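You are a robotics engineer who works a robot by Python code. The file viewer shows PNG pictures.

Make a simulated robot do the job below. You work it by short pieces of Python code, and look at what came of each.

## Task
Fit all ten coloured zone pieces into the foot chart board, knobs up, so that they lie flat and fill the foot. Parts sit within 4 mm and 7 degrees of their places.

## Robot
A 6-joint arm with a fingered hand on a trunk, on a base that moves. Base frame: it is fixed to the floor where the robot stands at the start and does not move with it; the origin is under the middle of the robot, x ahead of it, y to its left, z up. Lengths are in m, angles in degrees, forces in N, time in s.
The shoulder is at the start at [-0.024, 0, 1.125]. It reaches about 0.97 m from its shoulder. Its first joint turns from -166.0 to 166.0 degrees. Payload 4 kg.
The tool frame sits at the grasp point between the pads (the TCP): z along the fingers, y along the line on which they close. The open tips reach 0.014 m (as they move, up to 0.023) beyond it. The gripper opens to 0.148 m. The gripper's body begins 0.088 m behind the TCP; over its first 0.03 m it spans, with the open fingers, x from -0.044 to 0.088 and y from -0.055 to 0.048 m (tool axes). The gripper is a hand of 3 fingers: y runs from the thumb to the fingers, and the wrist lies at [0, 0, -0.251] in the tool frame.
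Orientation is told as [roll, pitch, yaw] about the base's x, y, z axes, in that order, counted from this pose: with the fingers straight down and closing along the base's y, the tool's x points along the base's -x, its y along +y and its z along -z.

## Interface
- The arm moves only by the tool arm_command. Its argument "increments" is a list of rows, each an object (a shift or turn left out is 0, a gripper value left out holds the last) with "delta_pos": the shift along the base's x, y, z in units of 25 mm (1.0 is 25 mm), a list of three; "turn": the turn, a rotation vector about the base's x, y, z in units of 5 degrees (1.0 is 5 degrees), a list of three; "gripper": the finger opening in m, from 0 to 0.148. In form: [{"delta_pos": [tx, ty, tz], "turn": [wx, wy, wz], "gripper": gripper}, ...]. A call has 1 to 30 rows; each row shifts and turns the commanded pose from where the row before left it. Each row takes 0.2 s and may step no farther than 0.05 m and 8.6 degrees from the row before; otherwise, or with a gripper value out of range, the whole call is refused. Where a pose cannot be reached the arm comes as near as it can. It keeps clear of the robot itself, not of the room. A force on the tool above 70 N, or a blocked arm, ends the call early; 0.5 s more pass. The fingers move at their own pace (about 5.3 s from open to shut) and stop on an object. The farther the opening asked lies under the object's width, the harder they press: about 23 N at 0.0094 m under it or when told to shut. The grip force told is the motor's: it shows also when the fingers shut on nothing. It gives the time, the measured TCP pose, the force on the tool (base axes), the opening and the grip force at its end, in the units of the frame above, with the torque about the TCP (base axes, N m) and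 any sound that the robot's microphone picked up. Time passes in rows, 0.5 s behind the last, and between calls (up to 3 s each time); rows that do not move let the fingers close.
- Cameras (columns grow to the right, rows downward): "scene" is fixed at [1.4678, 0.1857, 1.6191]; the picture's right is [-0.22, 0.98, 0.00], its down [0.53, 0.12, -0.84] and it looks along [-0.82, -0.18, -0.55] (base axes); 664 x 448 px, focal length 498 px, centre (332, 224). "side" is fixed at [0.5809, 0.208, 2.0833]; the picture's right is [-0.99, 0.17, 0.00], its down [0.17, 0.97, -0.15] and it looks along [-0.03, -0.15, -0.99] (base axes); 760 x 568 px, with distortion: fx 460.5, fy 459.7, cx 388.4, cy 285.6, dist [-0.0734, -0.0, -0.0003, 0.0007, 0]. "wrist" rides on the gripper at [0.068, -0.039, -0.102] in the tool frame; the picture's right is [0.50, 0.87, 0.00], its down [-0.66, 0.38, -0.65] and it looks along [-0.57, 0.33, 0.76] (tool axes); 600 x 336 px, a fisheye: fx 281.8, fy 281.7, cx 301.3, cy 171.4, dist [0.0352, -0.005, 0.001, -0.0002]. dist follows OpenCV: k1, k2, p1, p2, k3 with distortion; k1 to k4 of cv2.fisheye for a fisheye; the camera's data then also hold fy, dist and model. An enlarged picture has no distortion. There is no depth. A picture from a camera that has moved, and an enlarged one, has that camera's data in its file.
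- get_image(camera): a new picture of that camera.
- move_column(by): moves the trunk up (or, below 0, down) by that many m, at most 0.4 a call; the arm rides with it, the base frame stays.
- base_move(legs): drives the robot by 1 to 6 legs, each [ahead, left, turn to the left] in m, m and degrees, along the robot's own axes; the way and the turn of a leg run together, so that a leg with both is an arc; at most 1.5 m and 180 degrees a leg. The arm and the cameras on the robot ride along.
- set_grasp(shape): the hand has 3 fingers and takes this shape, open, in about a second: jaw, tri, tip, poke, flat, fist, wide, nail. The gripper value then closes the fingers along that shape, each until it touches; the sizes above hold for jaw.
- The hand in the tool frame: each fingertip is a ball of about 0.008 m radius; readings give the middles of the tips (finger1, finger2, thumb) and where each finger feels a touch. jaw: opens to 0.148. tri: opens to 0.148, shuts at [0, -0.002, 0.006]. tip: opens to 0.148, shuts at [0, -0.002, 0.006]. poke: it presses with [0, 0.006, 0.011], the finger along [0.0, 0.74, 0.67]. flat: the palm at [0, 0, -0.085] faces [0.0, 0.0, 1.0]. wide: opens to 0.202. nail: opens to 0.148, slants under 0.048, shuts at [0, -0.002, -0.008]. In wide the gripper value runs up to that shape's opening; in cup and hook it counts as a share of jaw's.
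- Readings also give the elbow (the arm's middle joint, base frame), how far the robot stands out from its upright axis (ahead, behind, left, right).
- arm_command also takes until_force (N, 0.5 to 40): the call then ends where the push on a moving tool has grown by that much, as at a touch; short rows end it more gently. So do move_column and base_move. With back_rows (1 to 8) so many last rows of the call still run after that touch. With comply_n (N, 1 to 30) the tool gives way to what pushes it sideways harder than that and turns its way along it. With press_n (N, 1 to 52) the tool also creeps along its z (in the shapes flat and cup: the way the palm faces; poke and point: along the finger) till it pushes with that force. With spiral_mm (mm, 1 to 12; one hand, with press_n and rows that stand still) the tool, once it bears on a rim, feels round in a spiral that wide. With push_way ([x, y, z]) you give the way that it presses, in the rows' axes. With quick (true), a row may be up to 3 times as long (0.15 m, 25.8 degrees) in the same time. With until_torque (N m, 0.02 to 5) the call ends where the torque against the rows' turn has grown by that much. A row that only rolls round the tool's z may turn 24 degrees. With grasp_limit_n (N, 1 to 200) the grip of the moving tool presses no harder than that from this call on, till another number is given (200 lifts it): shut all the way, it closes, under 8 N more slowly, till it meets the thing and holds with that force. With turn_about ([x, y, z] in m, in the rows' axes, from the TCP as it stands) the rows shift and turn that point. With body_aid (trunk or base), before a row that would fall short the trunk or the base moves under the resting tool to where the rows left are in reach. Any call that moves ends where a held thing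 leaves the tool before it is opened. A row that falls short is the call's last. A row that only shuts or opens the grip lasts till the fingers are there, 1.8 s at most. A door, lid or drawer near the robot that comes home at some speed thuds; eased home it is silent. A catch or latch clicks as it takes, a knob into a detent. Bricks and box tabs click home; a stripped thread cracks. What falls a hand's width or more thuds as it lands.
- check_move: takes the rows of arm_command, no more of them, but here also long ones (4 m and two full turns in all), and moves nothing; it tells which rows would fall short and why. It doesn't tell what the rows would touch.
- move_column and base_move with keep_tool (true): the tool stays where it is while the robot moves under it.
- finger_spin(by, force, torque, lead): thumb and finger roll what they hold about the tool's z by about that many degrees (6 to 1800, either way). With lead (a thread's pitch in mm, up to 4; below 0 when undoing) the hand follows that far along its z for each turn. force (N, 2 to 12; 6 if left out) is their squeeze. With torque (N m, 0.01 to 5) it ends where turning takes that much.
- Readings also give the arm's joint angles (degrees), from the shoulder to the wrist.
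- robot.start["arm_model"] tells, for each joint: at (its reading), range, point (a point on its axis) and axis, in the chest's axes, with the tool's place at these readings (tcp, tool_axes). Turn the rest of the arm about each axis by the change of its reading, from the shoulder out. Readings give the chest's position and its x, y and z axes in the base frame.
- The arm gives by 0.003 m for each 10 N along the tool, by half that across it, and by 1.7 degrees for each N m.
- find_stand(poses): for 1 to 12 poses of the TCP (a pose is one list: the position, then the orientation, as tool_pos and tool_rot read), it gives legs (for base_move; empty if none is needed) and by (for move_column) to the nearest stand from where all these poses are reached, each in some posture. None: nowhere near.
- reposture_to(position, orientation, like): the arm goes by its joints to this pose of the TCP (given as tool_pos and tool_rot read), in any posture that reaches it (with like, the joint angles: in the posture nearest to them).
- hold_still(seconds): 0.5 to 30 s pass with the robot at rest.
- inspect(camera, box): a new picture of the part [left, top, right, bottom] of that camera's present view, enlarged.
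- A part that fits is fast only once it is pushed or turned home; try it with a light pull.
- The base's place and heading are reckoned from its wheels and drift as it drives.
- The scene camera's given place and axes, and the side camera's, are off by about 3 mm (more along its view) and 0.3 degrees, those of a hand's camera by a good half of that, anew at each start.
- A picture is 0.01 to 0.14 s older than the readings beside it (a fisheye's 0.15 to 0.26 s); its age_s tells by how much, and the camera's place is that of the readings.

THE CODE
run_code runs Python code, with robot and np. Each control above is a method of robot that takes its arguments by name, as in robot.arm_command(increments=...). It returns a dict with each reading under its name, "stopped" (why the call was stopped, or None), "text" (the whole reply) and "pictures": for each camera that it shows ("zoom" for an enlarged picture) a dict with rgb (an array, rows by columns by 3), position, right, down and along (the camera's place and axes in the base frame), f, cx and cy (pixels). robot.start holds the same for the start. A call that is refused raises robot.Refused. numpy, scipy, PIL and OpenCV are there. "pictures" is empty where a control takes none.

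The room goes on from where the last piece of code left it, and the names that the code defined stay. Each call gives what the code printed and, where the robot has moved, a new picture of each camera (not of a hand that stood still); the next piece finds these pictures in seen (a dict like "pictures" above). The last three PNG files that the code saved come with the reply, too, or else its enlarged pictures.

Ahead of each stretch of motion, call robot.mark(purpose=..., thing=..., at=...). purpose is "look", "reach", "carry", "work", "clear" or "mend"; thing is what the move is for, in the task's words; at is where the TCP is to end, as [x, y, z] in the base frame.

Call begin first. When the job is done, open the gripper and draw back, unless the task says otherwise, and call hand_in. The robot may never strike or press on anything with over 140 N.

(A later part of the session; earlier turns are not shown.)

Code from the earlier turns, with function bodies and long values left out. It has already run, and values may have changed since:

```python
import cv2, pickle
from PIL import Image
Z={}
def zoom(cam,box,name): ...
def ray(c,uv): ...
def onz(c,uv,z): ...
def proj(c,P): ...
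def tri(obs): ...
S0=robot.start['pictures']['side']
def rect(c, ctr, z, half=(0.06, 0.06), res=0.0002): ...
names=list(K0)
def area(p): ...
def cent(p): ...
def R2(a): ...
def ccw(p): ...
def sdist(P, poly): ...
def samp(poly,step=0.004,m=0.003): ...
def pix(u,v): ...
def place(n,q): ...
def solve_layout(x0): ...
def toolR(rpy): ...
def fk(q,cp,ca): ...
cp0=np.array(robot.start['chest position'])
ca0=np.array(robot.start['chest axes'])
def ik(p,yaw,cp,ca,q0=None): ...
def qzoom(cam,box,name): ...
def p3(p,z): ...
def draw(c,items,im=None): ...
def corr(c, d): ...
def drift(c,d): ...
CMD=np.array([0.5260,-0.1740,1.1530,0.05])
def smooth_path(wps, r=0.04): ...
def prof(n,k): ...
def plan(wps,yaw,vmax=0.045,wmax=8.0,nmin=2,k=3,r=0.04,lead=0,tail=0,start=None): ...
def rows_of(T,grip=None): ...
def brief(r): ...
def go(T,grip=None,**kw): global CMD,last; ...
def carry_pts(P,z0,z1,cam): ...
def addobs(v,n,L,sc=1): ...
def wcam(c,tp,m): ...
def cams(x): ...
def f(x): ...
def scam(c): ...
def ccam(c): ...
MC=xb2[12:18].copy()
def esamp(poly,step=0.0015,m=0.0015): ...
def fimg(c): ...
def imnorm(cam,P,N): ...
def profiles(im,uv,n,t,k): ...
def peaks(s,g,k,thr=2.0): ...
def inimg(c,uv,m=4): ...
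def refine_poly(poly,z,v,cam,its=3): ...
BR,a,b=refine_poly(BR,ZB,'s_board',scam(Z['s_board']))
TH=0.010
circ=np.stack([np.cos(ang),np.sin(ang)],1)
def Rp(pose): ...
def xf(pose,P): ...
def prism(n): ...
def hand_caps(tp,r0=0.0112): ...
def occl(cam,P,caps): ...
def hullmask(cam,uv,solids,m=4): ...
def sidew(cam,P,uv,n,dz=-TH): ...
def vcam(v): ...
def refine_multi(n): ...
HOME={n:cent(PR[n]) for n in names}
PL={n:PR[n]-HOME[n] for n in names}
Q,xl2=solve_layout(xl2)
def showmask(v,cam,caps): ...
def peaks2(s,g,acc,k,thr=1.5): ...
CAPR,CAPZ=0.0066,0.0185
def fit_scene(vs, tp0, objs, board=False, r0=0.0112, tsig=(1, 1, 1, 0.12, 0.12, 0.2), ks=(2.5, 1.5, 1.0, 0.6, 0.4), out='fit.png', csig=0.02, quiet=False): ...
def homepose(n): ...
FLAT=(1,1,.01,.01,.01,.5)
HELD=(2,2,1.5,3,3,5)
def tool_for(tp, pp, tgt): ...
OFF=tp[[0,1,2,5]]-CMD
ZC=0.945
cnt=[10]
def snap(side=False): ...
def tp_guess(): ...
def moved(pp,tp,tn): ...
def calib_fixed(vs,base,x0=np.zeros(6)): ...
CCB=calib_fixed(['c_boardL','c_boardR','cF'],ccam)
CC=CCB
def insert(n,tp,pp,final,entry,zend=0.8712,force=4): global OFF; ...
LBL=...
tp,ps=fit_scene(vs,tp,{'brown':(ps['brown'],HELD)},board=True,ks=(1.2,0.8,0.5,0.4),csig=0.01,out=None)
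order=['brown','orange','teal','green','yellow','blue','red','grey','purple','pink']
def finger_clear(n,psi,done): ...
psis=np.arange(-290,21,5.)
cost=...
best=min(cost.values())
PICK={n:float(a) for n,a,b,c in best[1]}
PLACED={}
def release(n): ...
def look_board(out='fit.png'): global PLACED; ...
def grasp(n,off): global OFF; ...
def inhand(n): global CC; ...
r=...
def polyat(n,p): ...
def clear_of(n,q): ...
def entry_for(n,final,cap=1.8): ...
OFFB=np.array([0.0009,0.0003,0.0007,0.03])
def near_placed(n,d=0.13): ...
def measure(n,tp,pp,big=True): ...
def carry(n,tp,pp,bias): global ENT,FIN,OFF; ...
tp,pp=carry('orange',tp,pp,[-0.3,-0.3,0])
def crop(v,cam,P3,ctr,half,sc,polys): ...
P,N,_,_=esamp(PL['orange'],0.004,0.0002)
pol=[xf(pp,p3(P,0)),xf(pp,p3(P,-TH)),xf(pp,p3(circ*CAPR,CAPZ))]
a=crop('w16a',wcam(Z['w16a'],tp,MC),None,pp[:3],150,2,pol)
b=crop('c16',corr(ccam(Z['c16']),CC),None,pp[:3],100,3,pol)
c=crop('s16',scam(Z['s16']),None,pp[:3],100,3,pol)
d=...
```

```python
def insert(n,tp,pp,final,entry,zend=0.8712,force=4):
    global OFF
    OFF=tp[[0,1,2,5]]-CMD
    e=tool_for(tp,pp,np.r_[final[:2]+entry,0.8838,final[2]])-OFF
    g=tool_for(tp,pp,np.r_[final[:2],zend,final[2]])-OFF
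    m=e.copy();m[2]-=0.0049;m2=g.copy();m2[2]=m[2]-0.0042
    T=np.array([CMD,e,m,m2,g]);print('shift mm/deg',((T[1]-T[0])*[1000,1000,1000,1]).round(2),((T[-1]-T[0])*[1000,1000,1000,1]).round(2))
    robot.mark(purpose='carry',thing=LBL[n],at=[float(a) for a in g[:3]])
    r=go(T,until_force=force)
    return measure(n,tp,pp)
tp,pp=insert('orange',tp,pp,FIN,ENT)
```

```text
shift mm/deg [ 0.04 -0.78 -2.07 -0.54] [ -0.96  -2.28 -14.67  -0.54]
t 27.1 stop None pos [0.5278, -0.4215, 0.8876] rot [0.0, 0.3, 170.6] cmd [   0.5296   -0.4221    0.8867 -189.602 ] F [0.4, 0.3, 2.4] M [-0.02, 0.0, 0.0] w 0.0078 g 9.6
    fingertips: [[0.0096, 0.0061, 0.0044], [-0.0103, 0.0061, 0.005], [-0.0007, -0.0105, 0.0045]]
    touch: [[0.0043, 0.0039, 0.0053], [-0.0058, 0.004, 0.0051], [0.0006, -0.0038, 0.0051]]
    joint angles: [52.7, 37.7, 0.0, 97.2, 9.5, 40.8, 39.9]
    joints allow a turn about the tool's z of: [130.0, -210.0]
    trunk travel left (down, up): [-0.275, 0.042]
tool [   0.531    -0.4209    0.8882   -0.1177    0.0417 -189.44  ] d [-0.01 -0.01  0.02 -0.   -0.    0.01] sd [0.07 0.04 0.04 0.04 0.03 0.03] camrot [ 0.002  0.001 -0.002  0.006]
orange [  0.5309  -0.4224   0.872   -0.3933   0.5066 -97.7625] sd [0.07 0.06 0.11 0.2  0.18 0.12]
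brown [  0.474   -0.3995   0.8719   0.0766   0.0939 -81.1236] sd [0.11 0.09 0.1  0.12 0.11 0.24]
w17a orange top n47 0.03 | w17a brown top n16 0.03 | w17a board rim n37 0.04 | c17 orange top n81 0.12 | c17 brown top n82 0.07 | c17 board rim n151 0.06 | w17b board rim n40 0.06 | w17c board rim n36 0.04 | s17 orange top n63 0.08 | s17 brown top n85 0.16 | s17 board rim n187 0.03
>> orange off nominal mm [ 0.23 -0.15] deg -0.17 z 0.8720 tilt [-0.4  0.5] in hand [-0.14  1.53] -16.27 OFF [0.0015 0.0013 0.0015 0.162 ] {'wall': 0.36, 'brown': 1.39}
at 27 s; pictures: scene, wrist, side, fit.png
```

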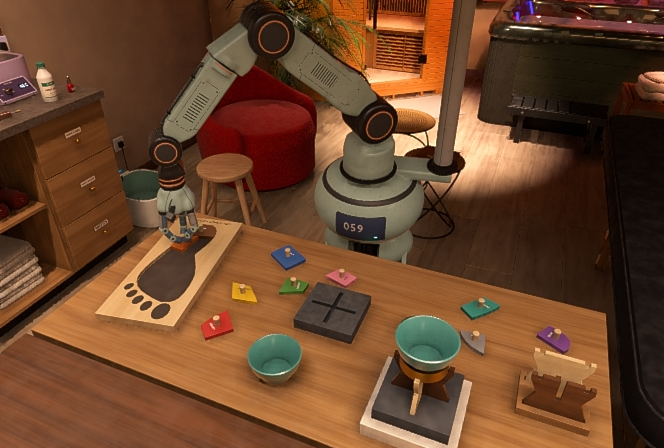

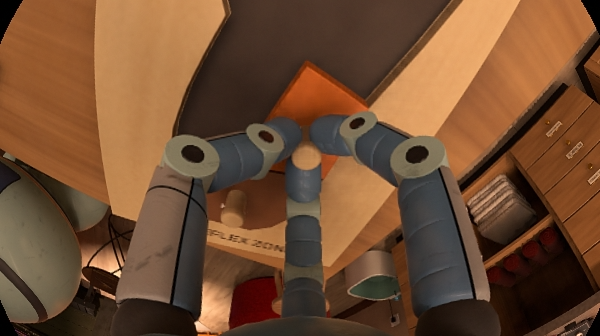

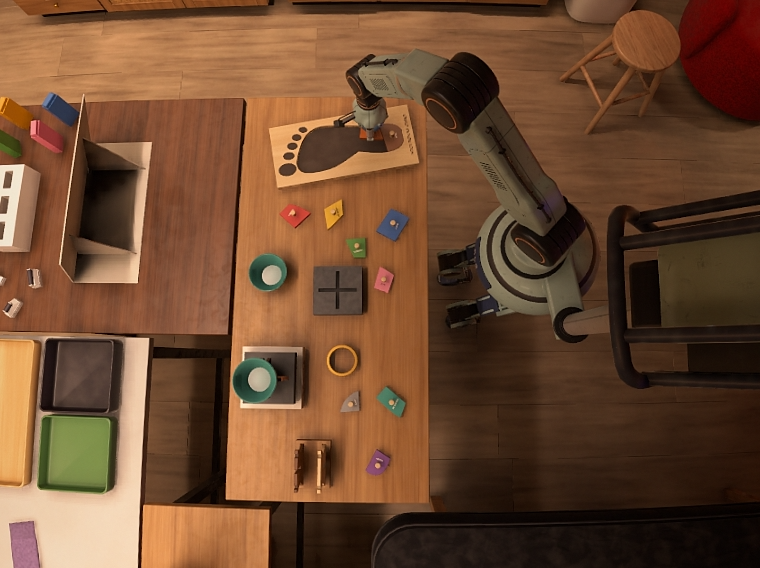

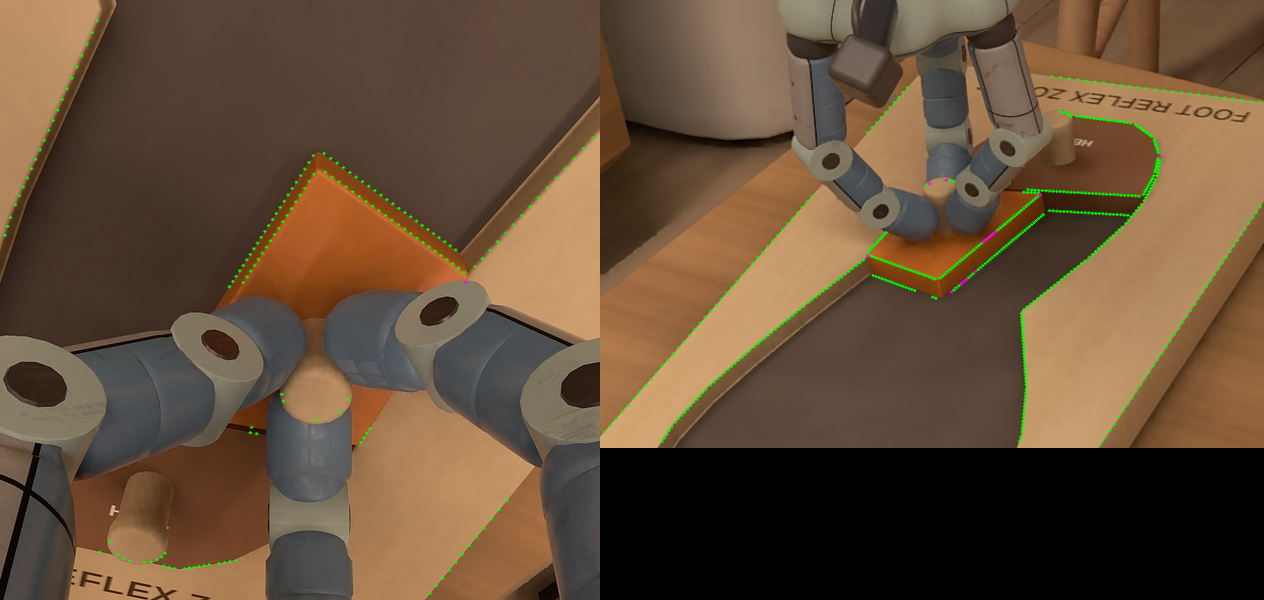

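```python
def grasp(n,off):
    global OFF
    OFF=np.array(off);yaw=PICK[n]
    g=np.r_[HOME[n],0.8768]-OFF[:3]
    T=plan([[*CMD[:2],0.94],[*g[:2],0.94],g],yaw,k=4,r=0.03,lead=0,tail=3);N=len(T)-1;T=np.vstack([T,T[-1],T[-1]])
    robot.mark(purpose='reach',thing=LBL[n],at=[float(a) for a in g])
    return go(T,{N:0.0},grasp_limit_n=10)
def next_piece(done,pp,n,off):
    PLACED[done]=np.r_[pp[:2],0.872,0,0,pp[5]]
    r=release(done);assert not r['stopped'] and r['gripper_width']>0.02
    r=grasp(n,off)
    look_board('fb.png')
    return inhand(n)
tp,pp=next_piece('orange',pp,'teal',[-0.0009,-0.0005,0,0.1])
```

```text
t 28.9 stop None pos [0.5281, -0.4217, 0.9146] rot [0.0, 0.3, 170.7] cmd [   0.5296   -0.4221    0.9147 -189.602 ] F [0.0, -0.4, 0.1] M [0.03, 0.0, 0.04] w 0.0265 g 0.0
    fingertips: [[0.0182, 0.0098, 0.0062], [-0.0181, 0.0096, 0.0051], [-0.0005, -0.0202, 0.005]]
    joint angles: [53.0, 34.9, 0.0, 97.0, 9.0, 43.8, 40.3]
    joints allow a turn about the tool's z of: [130.0, -210.0]
    trunk travel left (down, up): [-0.275, 0.042]
t 35.2 stop None pos [0.5994, 0.3215, 0.8778] rot [0.2, 0.0, 157.1] cmd [   0.6003    0.3228    0.8768 -203.    ] F [-0.1, 0.0, -0.1] M [-0.02, 0.03, 0.04] w 0.0111 g 9.9
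    mean force: [0.27, 0.05, -0.52]
    fingertips: [[0.0099, 0.0061, 0.0043], [-0.0096, 0.0062, 0.0054], [-0.0001, -0.0112, 0.0048]]
    touch: [[0.0049, 0.003, 0.0048], [-0.0053, 0.0032, 0.0043], [-0.0001, -0.0058, 0.004]]
    joint angles: [-39.2, 35.2, 0.0, 102.1, -8.1, 37.2, 158.4]
    joints allow a turn about the tool's z of: [10.0, -330.0]
    trunk travel left (down, up): [-0.275, 0.042]
brown   off mm [0.1 0.4] deg -0.45 z 0.8721 tilt [0.1 0.1]
orange  off mm [ 0.25 -0.37] deg -0.16 z 0.8718 tilt [-0.1  0.2]
tool [   0.5995    0.3215    0.8779   -0.0305   -0.0881 -202.8284] d [ 0.16 -0.89  1.08 -0.03 -0.04  0.07] sd [0.45 0.4  0.33 0.15 0.14 0.14] camrot [ 0.008  0.008 -0.     0.   ]
teal [ 0.5996  0.3209  0.8616  0.2384 -0.1085  0.4944] sd [0.47 0.38 0.18 0.31 0.25 0.22]
grey [ 0.7038  0.3093  0.86    0.0001 -0.0002  0.0629] sd [0.44 0.35 0.01 0.01 0.01 0.23]
w19a teal top n35 0.07 | c19 teal top n90 0.09 | c19 grey top n31 0.04 | w19c teal top n17 0.02 | w19c grey top n10 0.05
in hand [-0.3   0.46] dz -16.25 off [-0.0007 -0.0014  0.0011  0.1716]
at 35 s; pictures: scene, wrist, side, fb.png, fit.png
```

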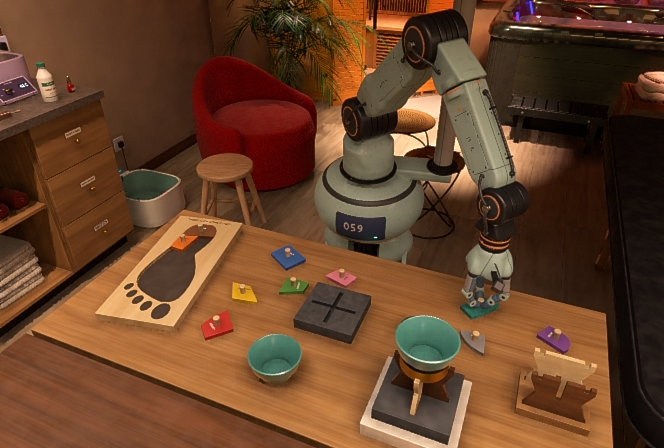

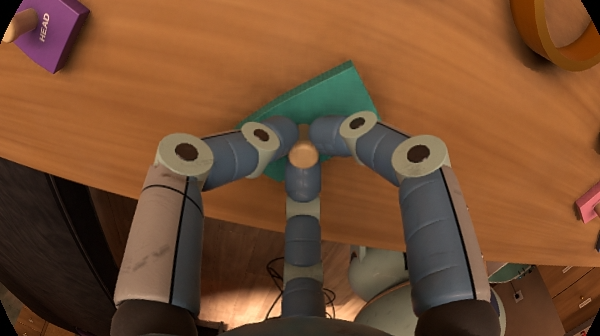

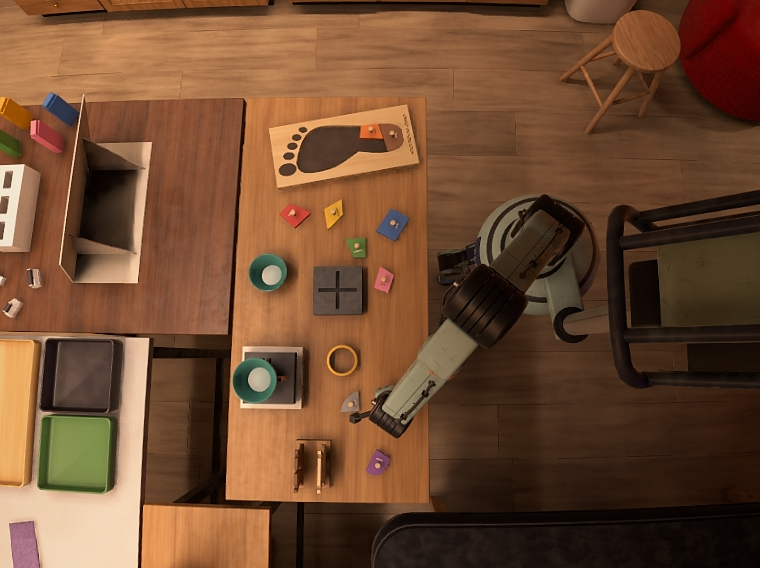

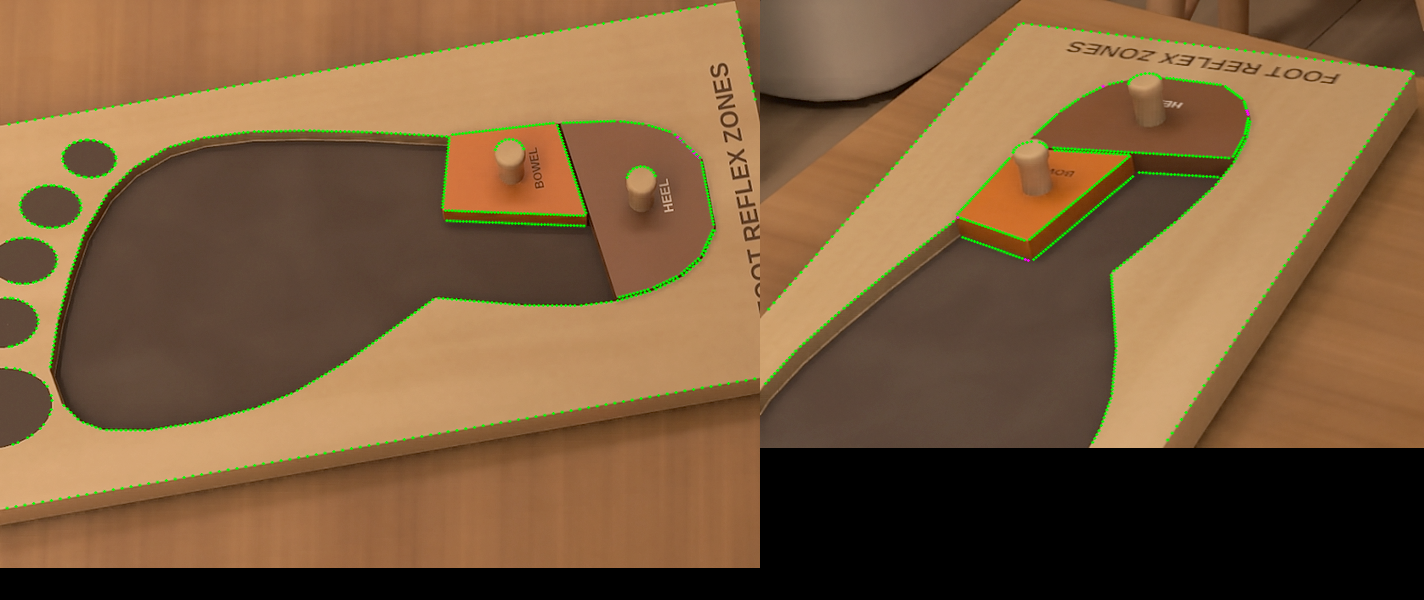

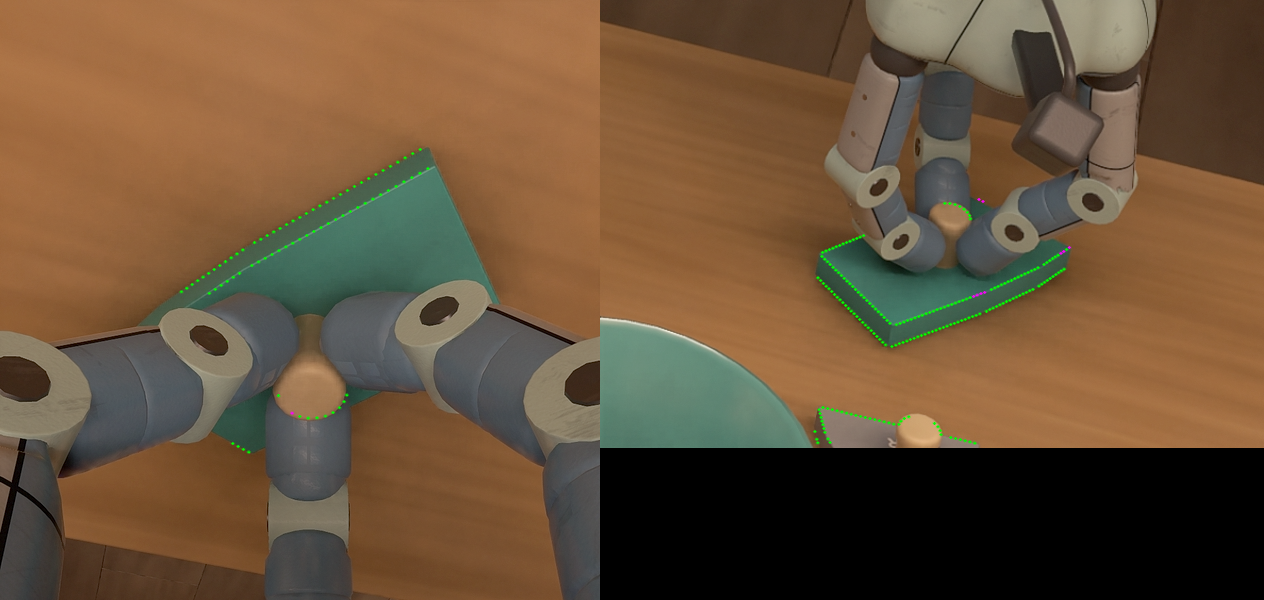

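```python
OFFB=np.array([0.0010,0.0011,0.0011,0.07])
tp,pp=carry('teal',tp,pp,[0.0,-0.1,0])
```

```text
final {'wall': 0.63, 'brown': 0.77, 'orange': 1.33} entry [ 0.75 -0.5 ] {'wall': 0.96, 'brown': 1.45, 'orange': 1.0}
t 40.0 stop None pos [0.5318, -0.3825, 0.9016] rot [0.0, -0.1, -165.4] cmd [   0.533    -0.3816    0.9022 -165.3308] F [-0.5, -0.5, -0.4] M [0.02, -0.03, -0.03] w 0.0109 g 10.4
    fingertips: [[0.0099, 0.0061, 0.0043], [-0.0096, 0.0062, 0.0054], [-0.0001, -0.0112, 0.0048]]
    touch: [[0.0056, 0.0026, 0.0042], [-0.0054, 0.003, 0.0042], [0.0003, -0.0059, 0.0037]]
    joint angles: [49.7, 32.7, 0.0, 103.6, 9.0, 39.1, 19.1]
    joints allow a turn about the tool's z of: [150.0, -190.0]
    trunk travel left (down, up): [-0.275, 0.042]
tool [   0.5346   -0.381     0.9036    0.1747   -0.2949 -165.3947] d [ 0.09  0.08 -0.1   0.09 -0.06 -0.02] sd [0.08 0.03 0.08 0.04 0.04 0.03] camrot [-0.003 -0.005  0.002  0.008]
teal [ 0.5346 -0.3815  0.8859  0.4532  0.2461 38.299 ] sd [0.1  0.08 0.13 0.26 0.19 0.14]
brown [  0.4744  -0.3995   0.872    0.0274  -0.0181 -81.1048] sd [0.12 0.11 0.13 0.13 0.14 0.22]
orange [  0.5309  -0.4226   0.8718  -0.0106   0.2106 -97.9003] sd [0.17 0.16 0.16 0.18 0.15 0.26]
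w20a teal top n35 0.08 | w20a brown top n29 0.03 | w20a orange top n10 0.01 | w20a board rim n45 0.05 | c20 teal top n88 0.19 | c20 brown top n28 0.08 | c20 orange top n49 0.03 | c20 board rim n144 0.06 | w20b brown top n15 0.07 | w20c board rim n69 0.02 | s20 teal top n71 0.28 | s20 brown top n72 0.17 | s20 board rim n175 0.04
>> teal off nominal mm [ 0.94 -1.35] deg 0.24 z 0.8859 tilt [0.5 0.2] in hand [0.08 0.49] -17.64 OFF [ 0.0015  0.0005  0.0014 -0.0639] {'wall': 1.48, 'brown': 1.43, 'orange': 0.18}
at 40 s; pictures: scene, wrist, side, fit.png
```

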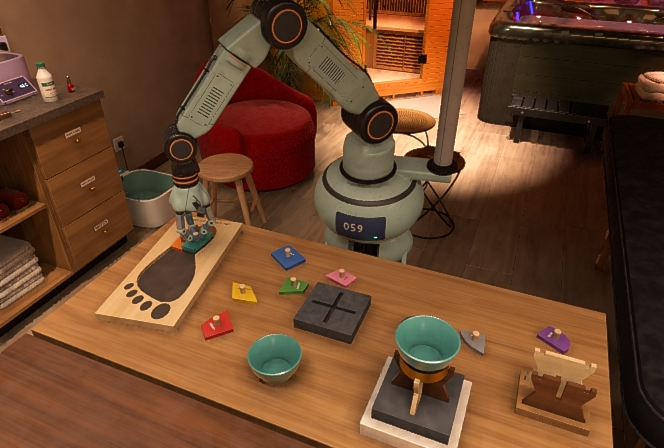

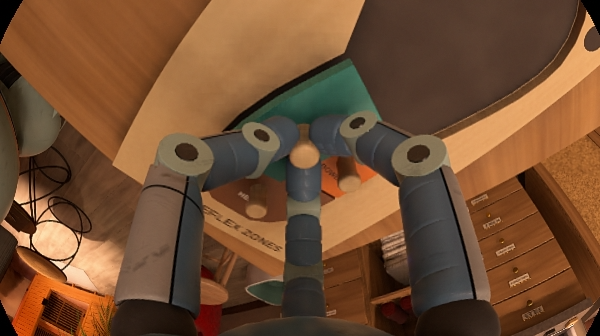

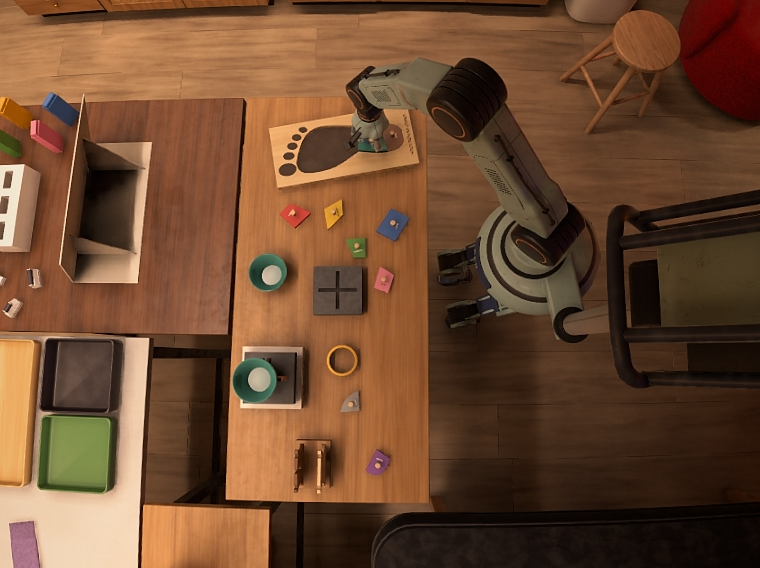

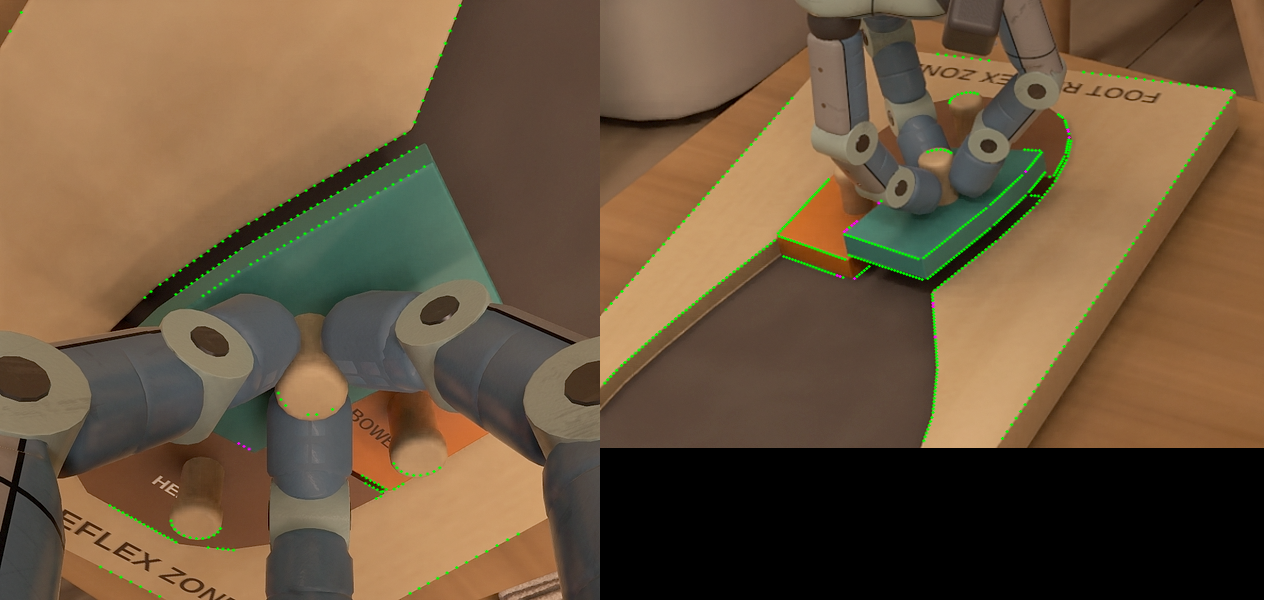

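```python
tp,pp=insert('teal',tp,pp,FIN+[-0.0003,-0.0001,0],ENT+[0.0003,0.0001],zend=0.871)
```

```text
shift mm/deg [-0.16  0.69 -2.14 -0.24] [ -1.21   1.09 -14.94  -0.24]
t 41.2 stop None pos [0.5315, -0.3813, 0.8873] rot [0.0, -0.1, -165.4] cmd [   0.5318   -0.3805    0.8872 -165.5677] F [-0.6, 1.8, 0.9] M [-0.04, 0.04, 0.01] w 0.011 g 10.1
    fingertips: [[0.0099, 0.0061, 0.0043], [-0.0096, 0.0062, 0.0054], [-0.0001, -0.0112, 0.0048]]
    touch: [[0.0048, 0.004, 0.0037], [-0.0056, 0.0031, 0.0049], [0.0, -0.0065, 0.0048]]
    joint angles: [49.5, 34.1, 0.0, 104.0, 9.3, 37.2, 18.8]
    joints allow a turn about the tool's z of: [150.0, -190.0]
    trunk travel left (down, up): [-0.275, 0.042]
tool [   0.533    -0.3803    0.8904    0.1457   -0.2092 -165.4385] d [ 0.03  0.01  0.03  0.01 -0.03  0.01] sd [0.06 0.03 0.07 0.04 0.04 0.03] camrot [ 0.002 -0.002  0.001  0.007]
teal [ 0.5336 -0.3804  0.8722  0.6674  0.0596 38.0908] sd [0.07 0.11 0.13 0.19 0.18 0.17]
brown [  0.4741  -0.3996   0.8719   0.0167   0.029  -81.0316] sd [0.11 0.1  0.12 0.13 0.12 0.22]
orange [  0.5308  -0.4227   0.8718   0.0866   0.1933 -97.7558] sd [0.17 0.15 0.16 0.15 0.15 0.26]
w21a brown top n30 0.03 | w21a orange top n9 0.01 | w21a board rim n39 0.04 | c21 teal top n97 0.04 | c21 brown top n29 0.07 | c21 orange top n62 0.04 | c21 board rim n142 0.07 | w21b brown top n13 0.06 | w21c teal top n16 0.05 | w21c board rim n65 0.02 | s21 teal top n70 0.07 | s21 brown top n71 0.20 | s21 board rim n169 0.04
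>> teal off nominal mm [-0.12 -0.23] deg 0.03 z 0.8722 tilt [0.7 0.1] in hand [-0.53  0.29] -18.18 OFF [0.0012 0.0002 0.0032 0.1292] {'wall': 0.78, 'brown': 0.63, 'orange': 1.17}
at 41 s; pictures: scene, wrist, side, fit.png
```

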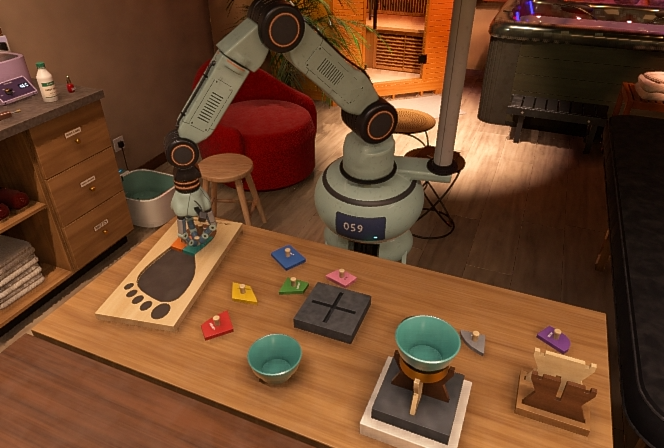

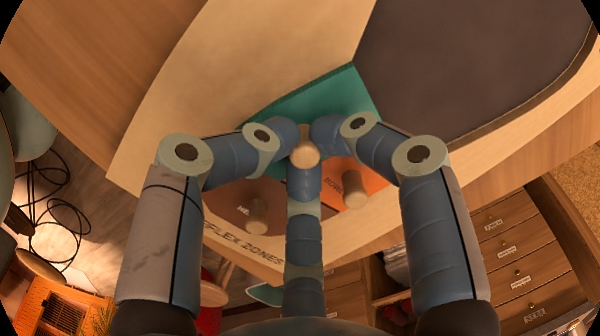

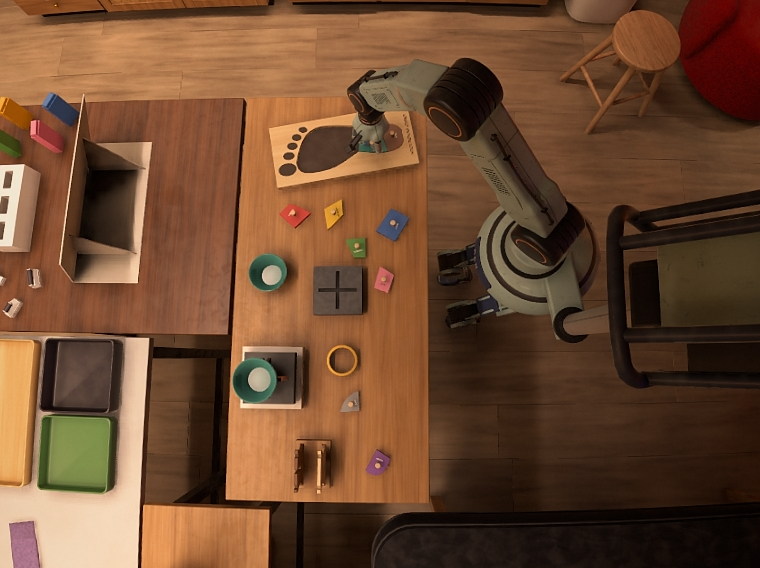

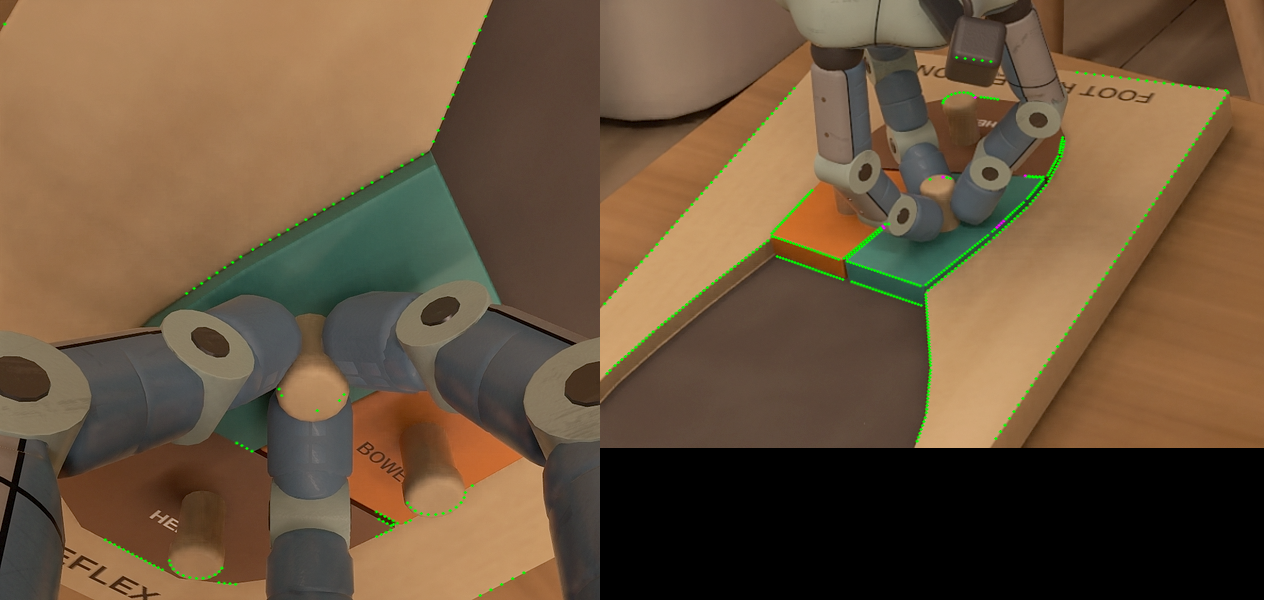

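```python
def carry(n,tp,pp,bias):
    global OFF,FIN,ENT
    FIN=Q[n]+np.array(bias)*[1e-3,1e-3,1];ENT=entry_for(n,FIN);OFF=OFFB.copy()
    h=tool_for(tp,pp,np.r_[FIN[:2]+ENT,0.887,FIN[2]])-OFF
    T=plan([[*CMD[:2],ZC],[*h[:2],ZC],h[:3]],h[3],k=4,r=0.03,lead=2,tail=3);T=np.vstack([T,T[-1]])
    robot.mark(purpose='carry',thing=LBL[n],at=[float(h[0]),float(h[1]),0.888])
    r=go(T)
    return measure(n,tp,pp)
def insert(n,tp,pp,final,entry,zend=0.8714,force=4):
    global OFF
    OFF=tp[[0,1,2,5]]-CMD
    e=tool_for(tp,pp,np.r_[final[:2]+entry,0.8838,final[2]])-OFF
    g=tool_for(tp,pp,np.r_[final[:2],zend,final[2]])-OFF
    m=e.copy();m[2]-=0.0045;m2=(m+2*g)/3;m2[2]=m[2]-0.0042;m3=g.copy();m3[2]+=0.0006
    T=np.array([CMD,e,m,m2,m3,g]);print('shift mm/deg',((T[1]-T[0])*[1000,1000,1000,1]).round(2),((T[-1]-T[0])*[1000,1000,1000,1]).round(2))
    robot.mark(purpose='carry',thing=LBL[n],at=[float(a) for a in g[:3]])
    r=go(T,until_force=force)
    return measure(n,tp,pp)
tp,pp=next_piece('teal',pp,'green',[-0.0003,-0.0003,0,0.1])
```

```text
t 42.9 stop None pos [0.5307, -0.3803, 0.9155] rot [0.1, -0.1, -165.4] cmd [   0.5318   -0.3805    0.9152 -165.5677] F [0.7, 0.3, -0.6] M [0.02, 0.03, -0.03] w 0.0226 g 0.1
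    fingertips: [[0.0168, 0.01, 0.0061], [-0.017, 0.0098, 0.0057], [0.0003, -0.0202, 0.0062]]
    joint angles: [49.8, 31.1, 0.0, 103.7, 8.7, 40.5, 19.3]
    joints allow a turn about the tool's z of: [150.0, -190.0]
    trunk travel left (down, up): [-0.275, 0.042]
t 47.0 stop None pos [0.62, -0.0993, 0.8761] rot [-0.1, 0.0, -160.9] cmd [   0.6214   -0.099     0.8768 -161.    ] F [-0.3, 0.7, 0.1] M [0.0, -0.01, 0.02] w 0.0075 g 10.5
    mean force: [-0.01, 0.31, -0.06]
    fingertips: [[0.0101, 0.0052, 0.006], [-0.0091, 0.0053, 0.0059], [-0.0002, -0.0107, 0.0059]]
    touch: [[0.005, 0.0035, 0.0058], [-0.0048, 0.0032, 0.0056], [-0.0003, -0.0054, 0.0054]]
    joint angles: [13.5, 26.1, 0.0, 119.1, 3.7, 27.5, 54.3]
    joints allow a turn about the tool's z of: [120.0, -220.0]
    trunk travel left (down, up): [-0.275, 0.042]
brown   off mm [0.1  0.39] deg -0.26 z 0.8722 tilt [ 0.1 -0.1]
orange  off mm [ 0.26 -0.36] deg -0.14 z 0.8718 tilt [0.  0.2]
teal    off mm [ 0.11 -0.19] deg 0.03 z 0.8720 tilt [0.2 0. ]
tool [   0.6219   -0.0991    0.8765   -0.0371   -0.1024 -160.9449] d [ 0.77  0.17 -0.27 -0.04 -0.05 -0.04] sd [0.38 0.33 0.12 0.05 0.07 0.04] camrot [-0.008  0.001  0.    -0.   ]
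green [ 0.6221 -0.0985  0.8603  0.1413 -1.4068  0.7348] sd [0.4  0.33 0.16 0.26 0.3  0.22]
yellow [ 0.6713 -0.2054  0.86   -0.0002  0.0005 -0.114 ] sd [0.36 0.33 0.01 0.01 0.01 0.11]
blue [ 0.5153 -0.1458  0.86   -0.0003  0.0004 -0.222 ] sd [0.41 0.35 0.01 0.01 0.01 0.14]
pink [0.566  0.0029 0.86   0.0005 0.0003 0.0604] sd [0.4  0.34 0.01 0.01 0.01 0.09]
w23a green top n45 0.04 | w23a blue top n42 0.02 | c23 green top n77 0.10 | c23 yellow top n72 0.07 | c23 blue top n31 0.03 | c23 pink top n56 0.05 | w23b green top n9 0.09 | w23b blue top n24 0.06 | w23b pink top n111 0.03 | w23c yellow top n42 0.01
in hand [-0.38 -0.48] dz -16.24 off [ 0.0005 -0.0001 -0.0003  0.0551]
at 47 s; pictures: scene, wrist, side, fb.png, fit.png
```

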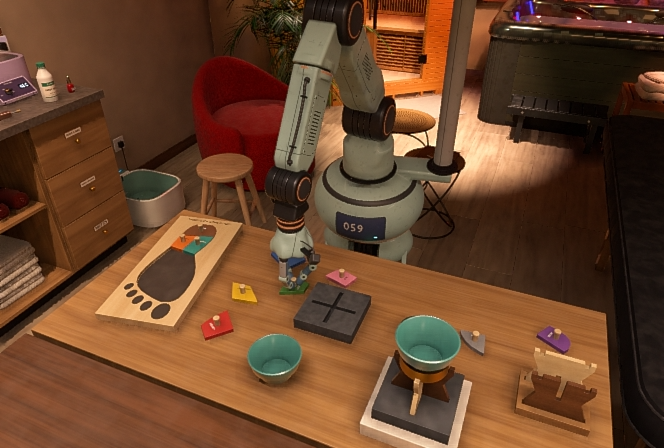

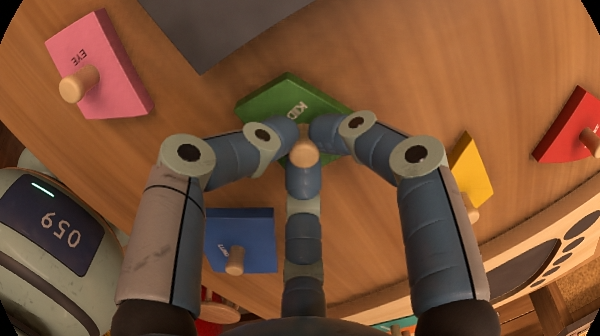

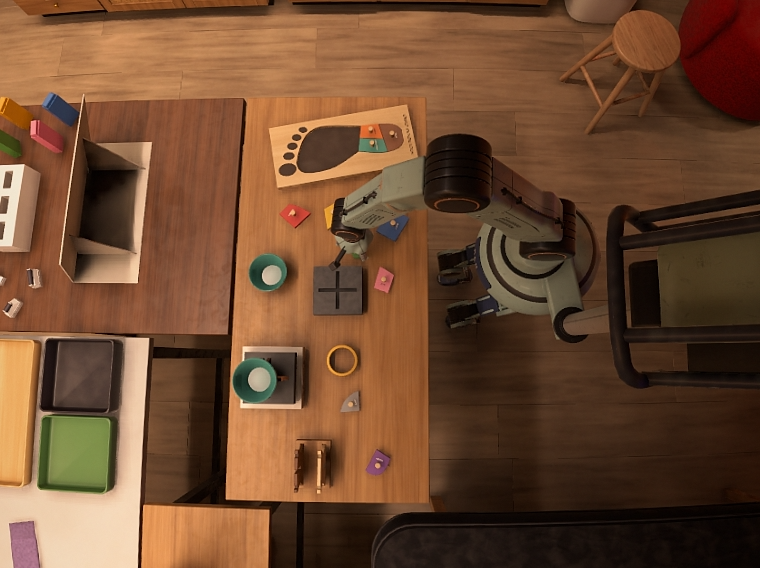

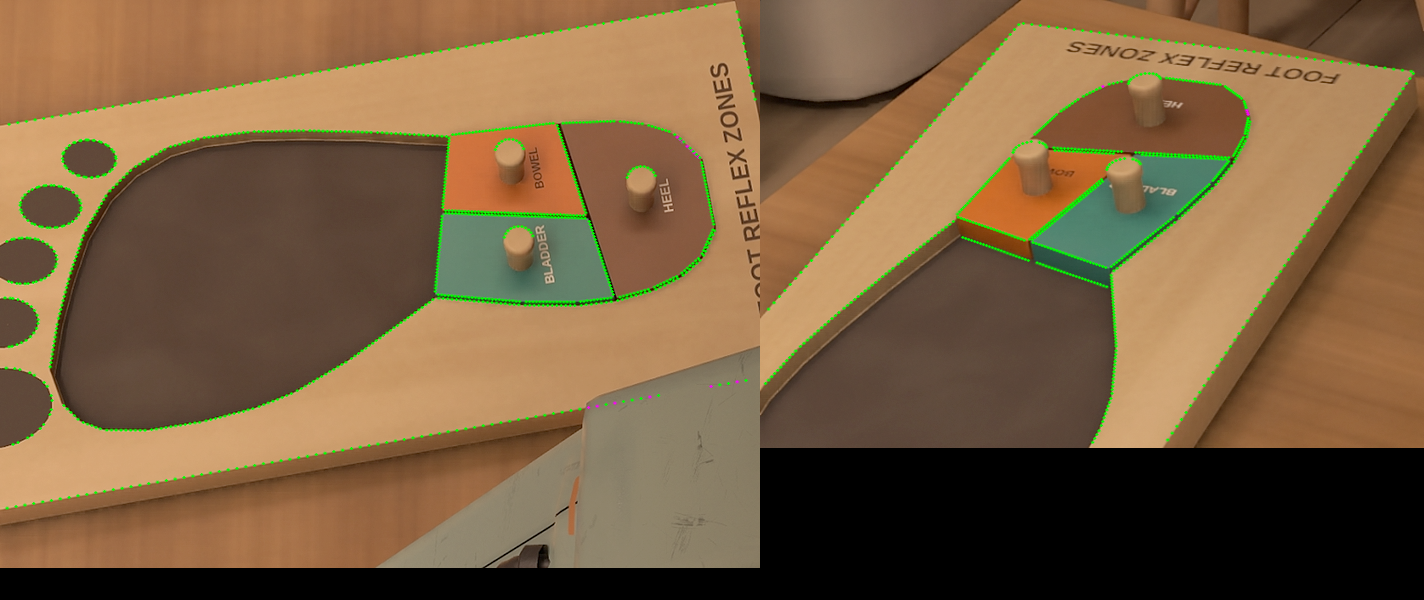

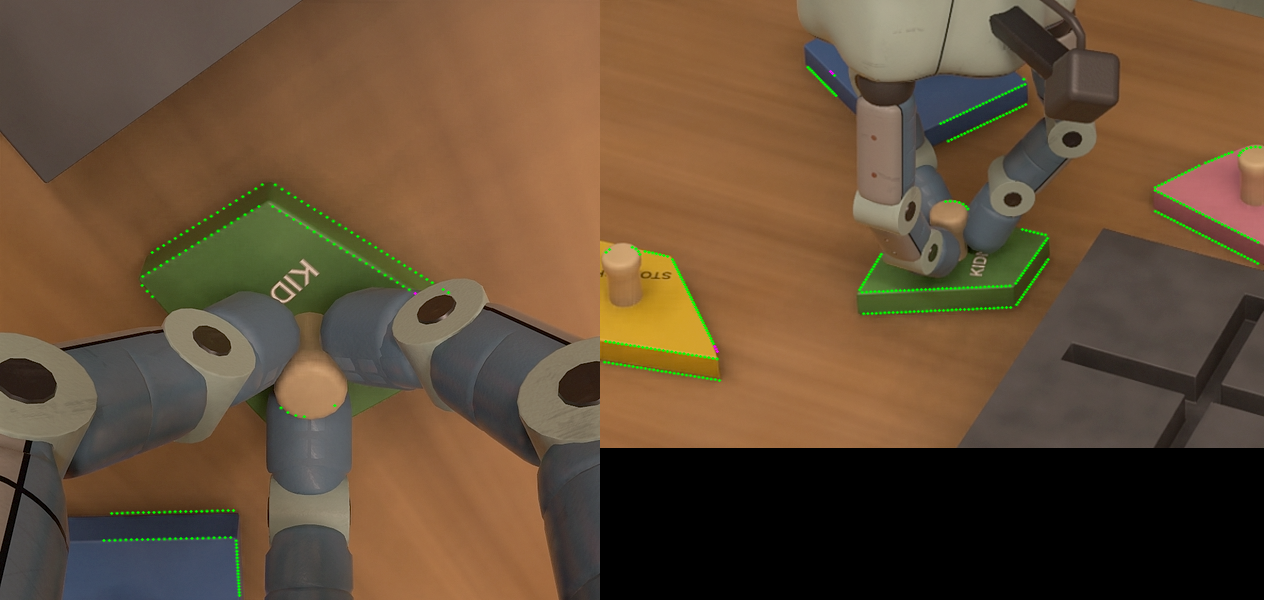

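```python
OFFB=np.array([0.0012,0.0005,0.0002,0.03])
tp,pp=carry('green',tp,pp,[-0.2,-0.25,0])
```

```text
final {'wall': 0.35, 'orange': 0.67} entry [1.5  1.25] {'wall': 1.87, 'orange': 1.82, 'teal': 5.97}
t 51.0 stop None pos [0.5913, -0.4323, 0.9034] rot [-0.1, -0.2, -75.6] cmd [  0.5911  -0.4306   0.903  -75.6204] F [0.3, -0.4, -0.1] M [0.01, 0.0, 0.0] w 0.0075 g 10.0
    fingertips: [[0.0101, 0.0052, 0.006], [-0.0091, 0.0053, 0.0059], [-0.0002, -0.0107, 0.0059]]
    touch: [[0.0052, 0.0027, 0.0056], [-0.0048, 0.0034, 0.0052], [0.0003, -0.0058, 0.006]]
    joint angles: [48.5, 41.4, 0.0, 85.3, 7.5, 48.4, -67.6]
    joints allow a turn about the tool's z of: [240.0, -100.0]
    trunk travel left (down, up): [-0.275, 0.042]
tool [  0.5933  -0.4302   0.9056  -0.1155  -0.1437 -75.538 ] d [ 0.13  0.03  0.04 -0.03 -0.   -0.  ] sd [0.05 0.04 0.04 0.02 0.03 0.01] camrot [ 0.     0.001 -0.003  0.002]
green [ 0.5932 -0.4298  0.8883 -1.5893  1.4912 86.3046] sd [0.08 0.08 0.13 0.24 0.35 0.16]
brown [  0.4743  -0.3994   0.8721   0.168   -0.0483 -81.0451] sd [0.08 0.08 0.1  0.09 0.1  0.13]
orange [  0.5309  -0.4224   0.872   -0.0199   0.1306 -97.7024] sd [0.05 0.05 0.08 0.11 0.12 0.08]
teal [ 0.5337 -0.3803  0.8721  0.1504  0.0467 38.1311] sd [0.05 0.05 0.07 0.1  0.08 0.07]
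w24a green top n45 0.14 | w24a orange top n61 0.02 | w24a teal top n43 0.05 | w24a board rim n44 0.05 | c24 green top n71 0.17 | c24 brown top n124 0.04 | c24 orange top n53 0.03 | c24 teal top n129 0.04 | c24 board rim n162 0.06 | w24b brown top n42 0.06 | w24b orange top n76 0.05 | w24b teal top n14 0.07 | w24c teal top n19 0.06 | w24c board rim n121 0.09 | s24 green top n21 0.25 | s24 brown top n94 0.11 | s24 orange top n110 0.09 | s24 teal top n143 0.06 | s24 board rim n235 0.05
>> green off nominal mm [2.81 0.88] deg 0.22 z 0.8883 tilt [-1.6  1.5] in hand [-0.45  0.  ] -17.34 OFF [0.0023 0.0004 0.0026 0.0823] {'wall': 2.13, 'orange': 3.29}
at 51 s; pictures: scene, wrist, side, fit.png
```

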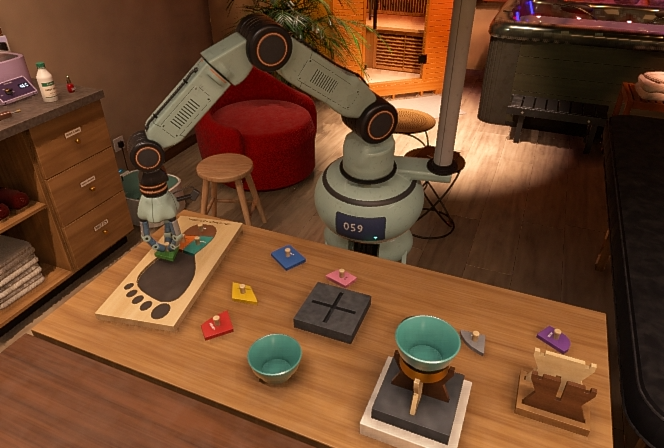

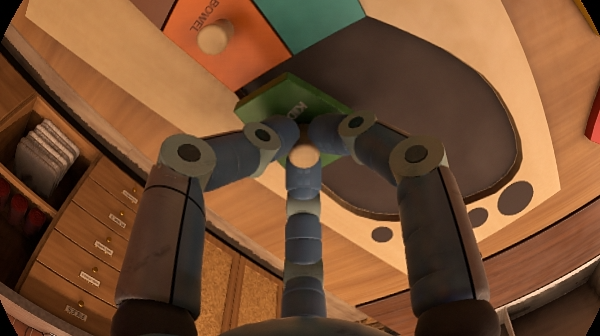

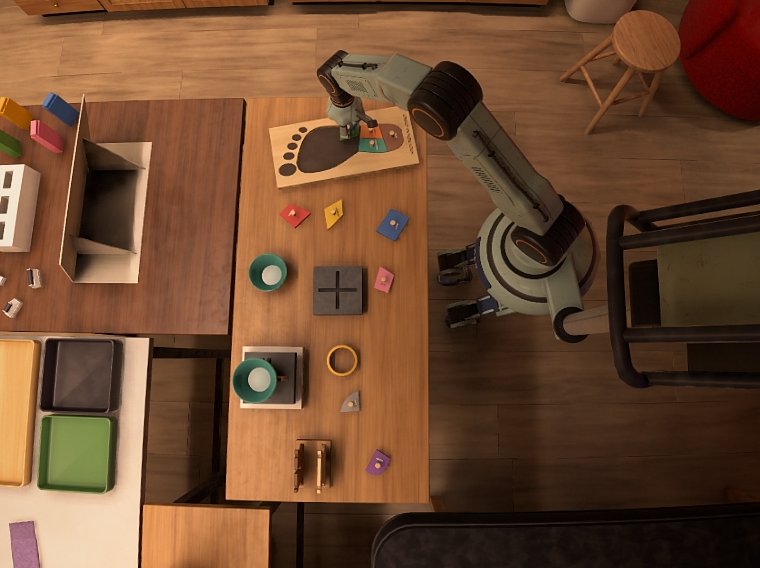

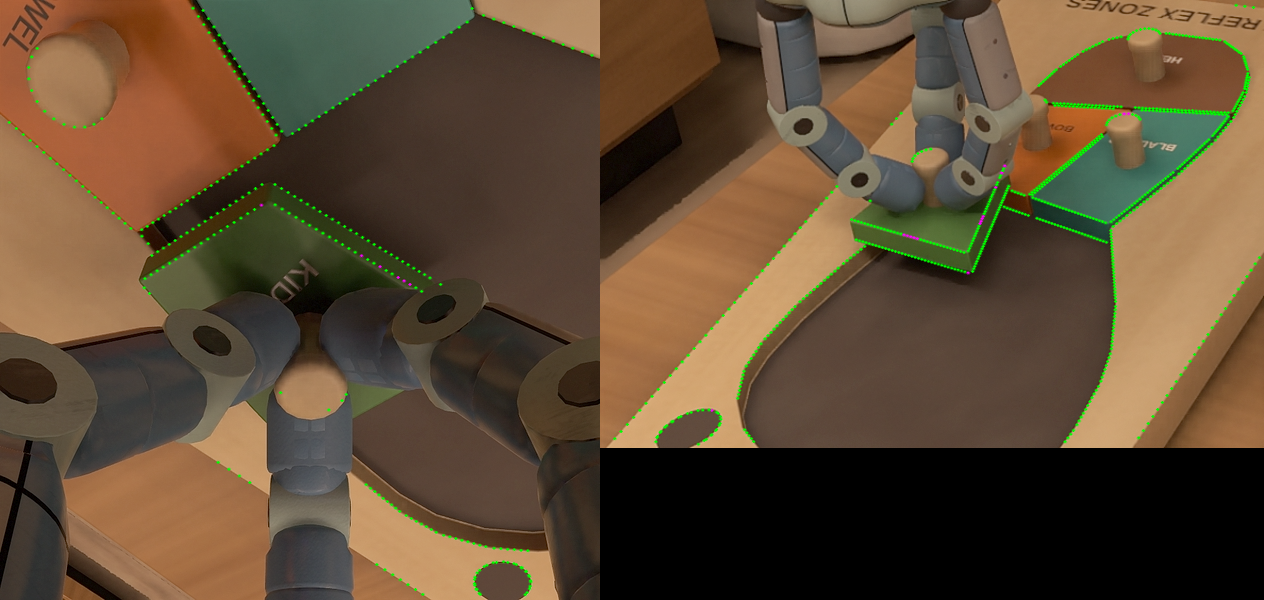

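```python
r=robot.hold_still(seconds=0.5);brief(r)
tp,pp=measure('green',tp,pp)
```

```text
t 51.5 stop None pos [0.5913, -0.4324, 0.9037] rot [-0.1, -0.3, -75.6] cmd [  0.5911  -0.4306   0.903  -75.6204] F [0.0, -0.5, -0.4] M [-0.01, -0.01, -0.01] w 0.0075 g 10.3
    mean force: [-0.23, -0.1, -0.03]
    fingertips: [[0.0101, 0.0052, 0.006], [-0.0091, 0.0053, 0.0059], [-0.0002, -0.0107, 0.0059]]
    touch: [[0.0053, 0.0025, 0.006], [-0.005, 0.0031, 0.0053], [-0.0008, -0.0054, 0.0061]]
    joint angles: [48.5, 41.3, 0.0, 85.3, 7.5, 48.4, -67.6]
    trunk travel left (down, up): [-0.275, 0.042]
tool [  0.5932  -0.4305   0.9035  -0.0861  -0.2247 -75.5772] d [ 0.13  0.01  0.03 -0.02  0.01 -0.  ] sd [0.05 0.04 0.04 0.02 0.03 0.01] camrot [ 0.001  0.002 -0.003  0.002]
green [ 0.593  -0.4298  0.8874 -0.4959  1.1017 85.8169] sd [0.08 0.08 0.13 0.21 0.32 0.15]
brown [  0.4742  -0.3995   0.8721   0.1568  -0.0449 -81.0155] sd [0.08 0.08 0.1  0.09 0.1  0.13]
orange [  0.5308  -0.4224   0.872   -0.0301   0.1457 -97.7078] sd [0.05 0.05 0.08 0.11 0.12 0.08]
teal [ 0.5337 -0.3803  0.8721  0.1456  0.0483 38.1127] sd [0.05 0.05 0.07 0.1  0.08 0.07]
w25a green top n44 0.12 | w25a orange top n61 0.02 | w25a teal top n43 0.02 | w25a board rim n43 0.05 | c25 green top n77 0.20 | c25 brown top n124 0.05 | c25 orange top n53 0.03 | c25 teal top n129 0.03 | c25 board rim n161 0.06 | w25b brown top n42 0.07 | w25b orange top n75 0.05 | w25b teal top n14 0.06 | w25c teal top n20 0.05 | w25c board rim n122 0.11 | s25 green top n21 0.28 | s25 brown top n94 0.11 | s25 orange top n110 0.08 | s25 teal top n143 0.05 | s25 board rim n234 0.05
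>> green off nominal mm [2.56 0.8 ] deg -0.27 z 0.8874 tilt [-0.5  1.1] in hand [-0.74 -0.05] -16.05 OFF [0.0021 0.     0.0005 0.0431] {'wall': 1.8, 'orange': 3.13}
at 51 s; pictures: scene, wrist, side, fit.png
```

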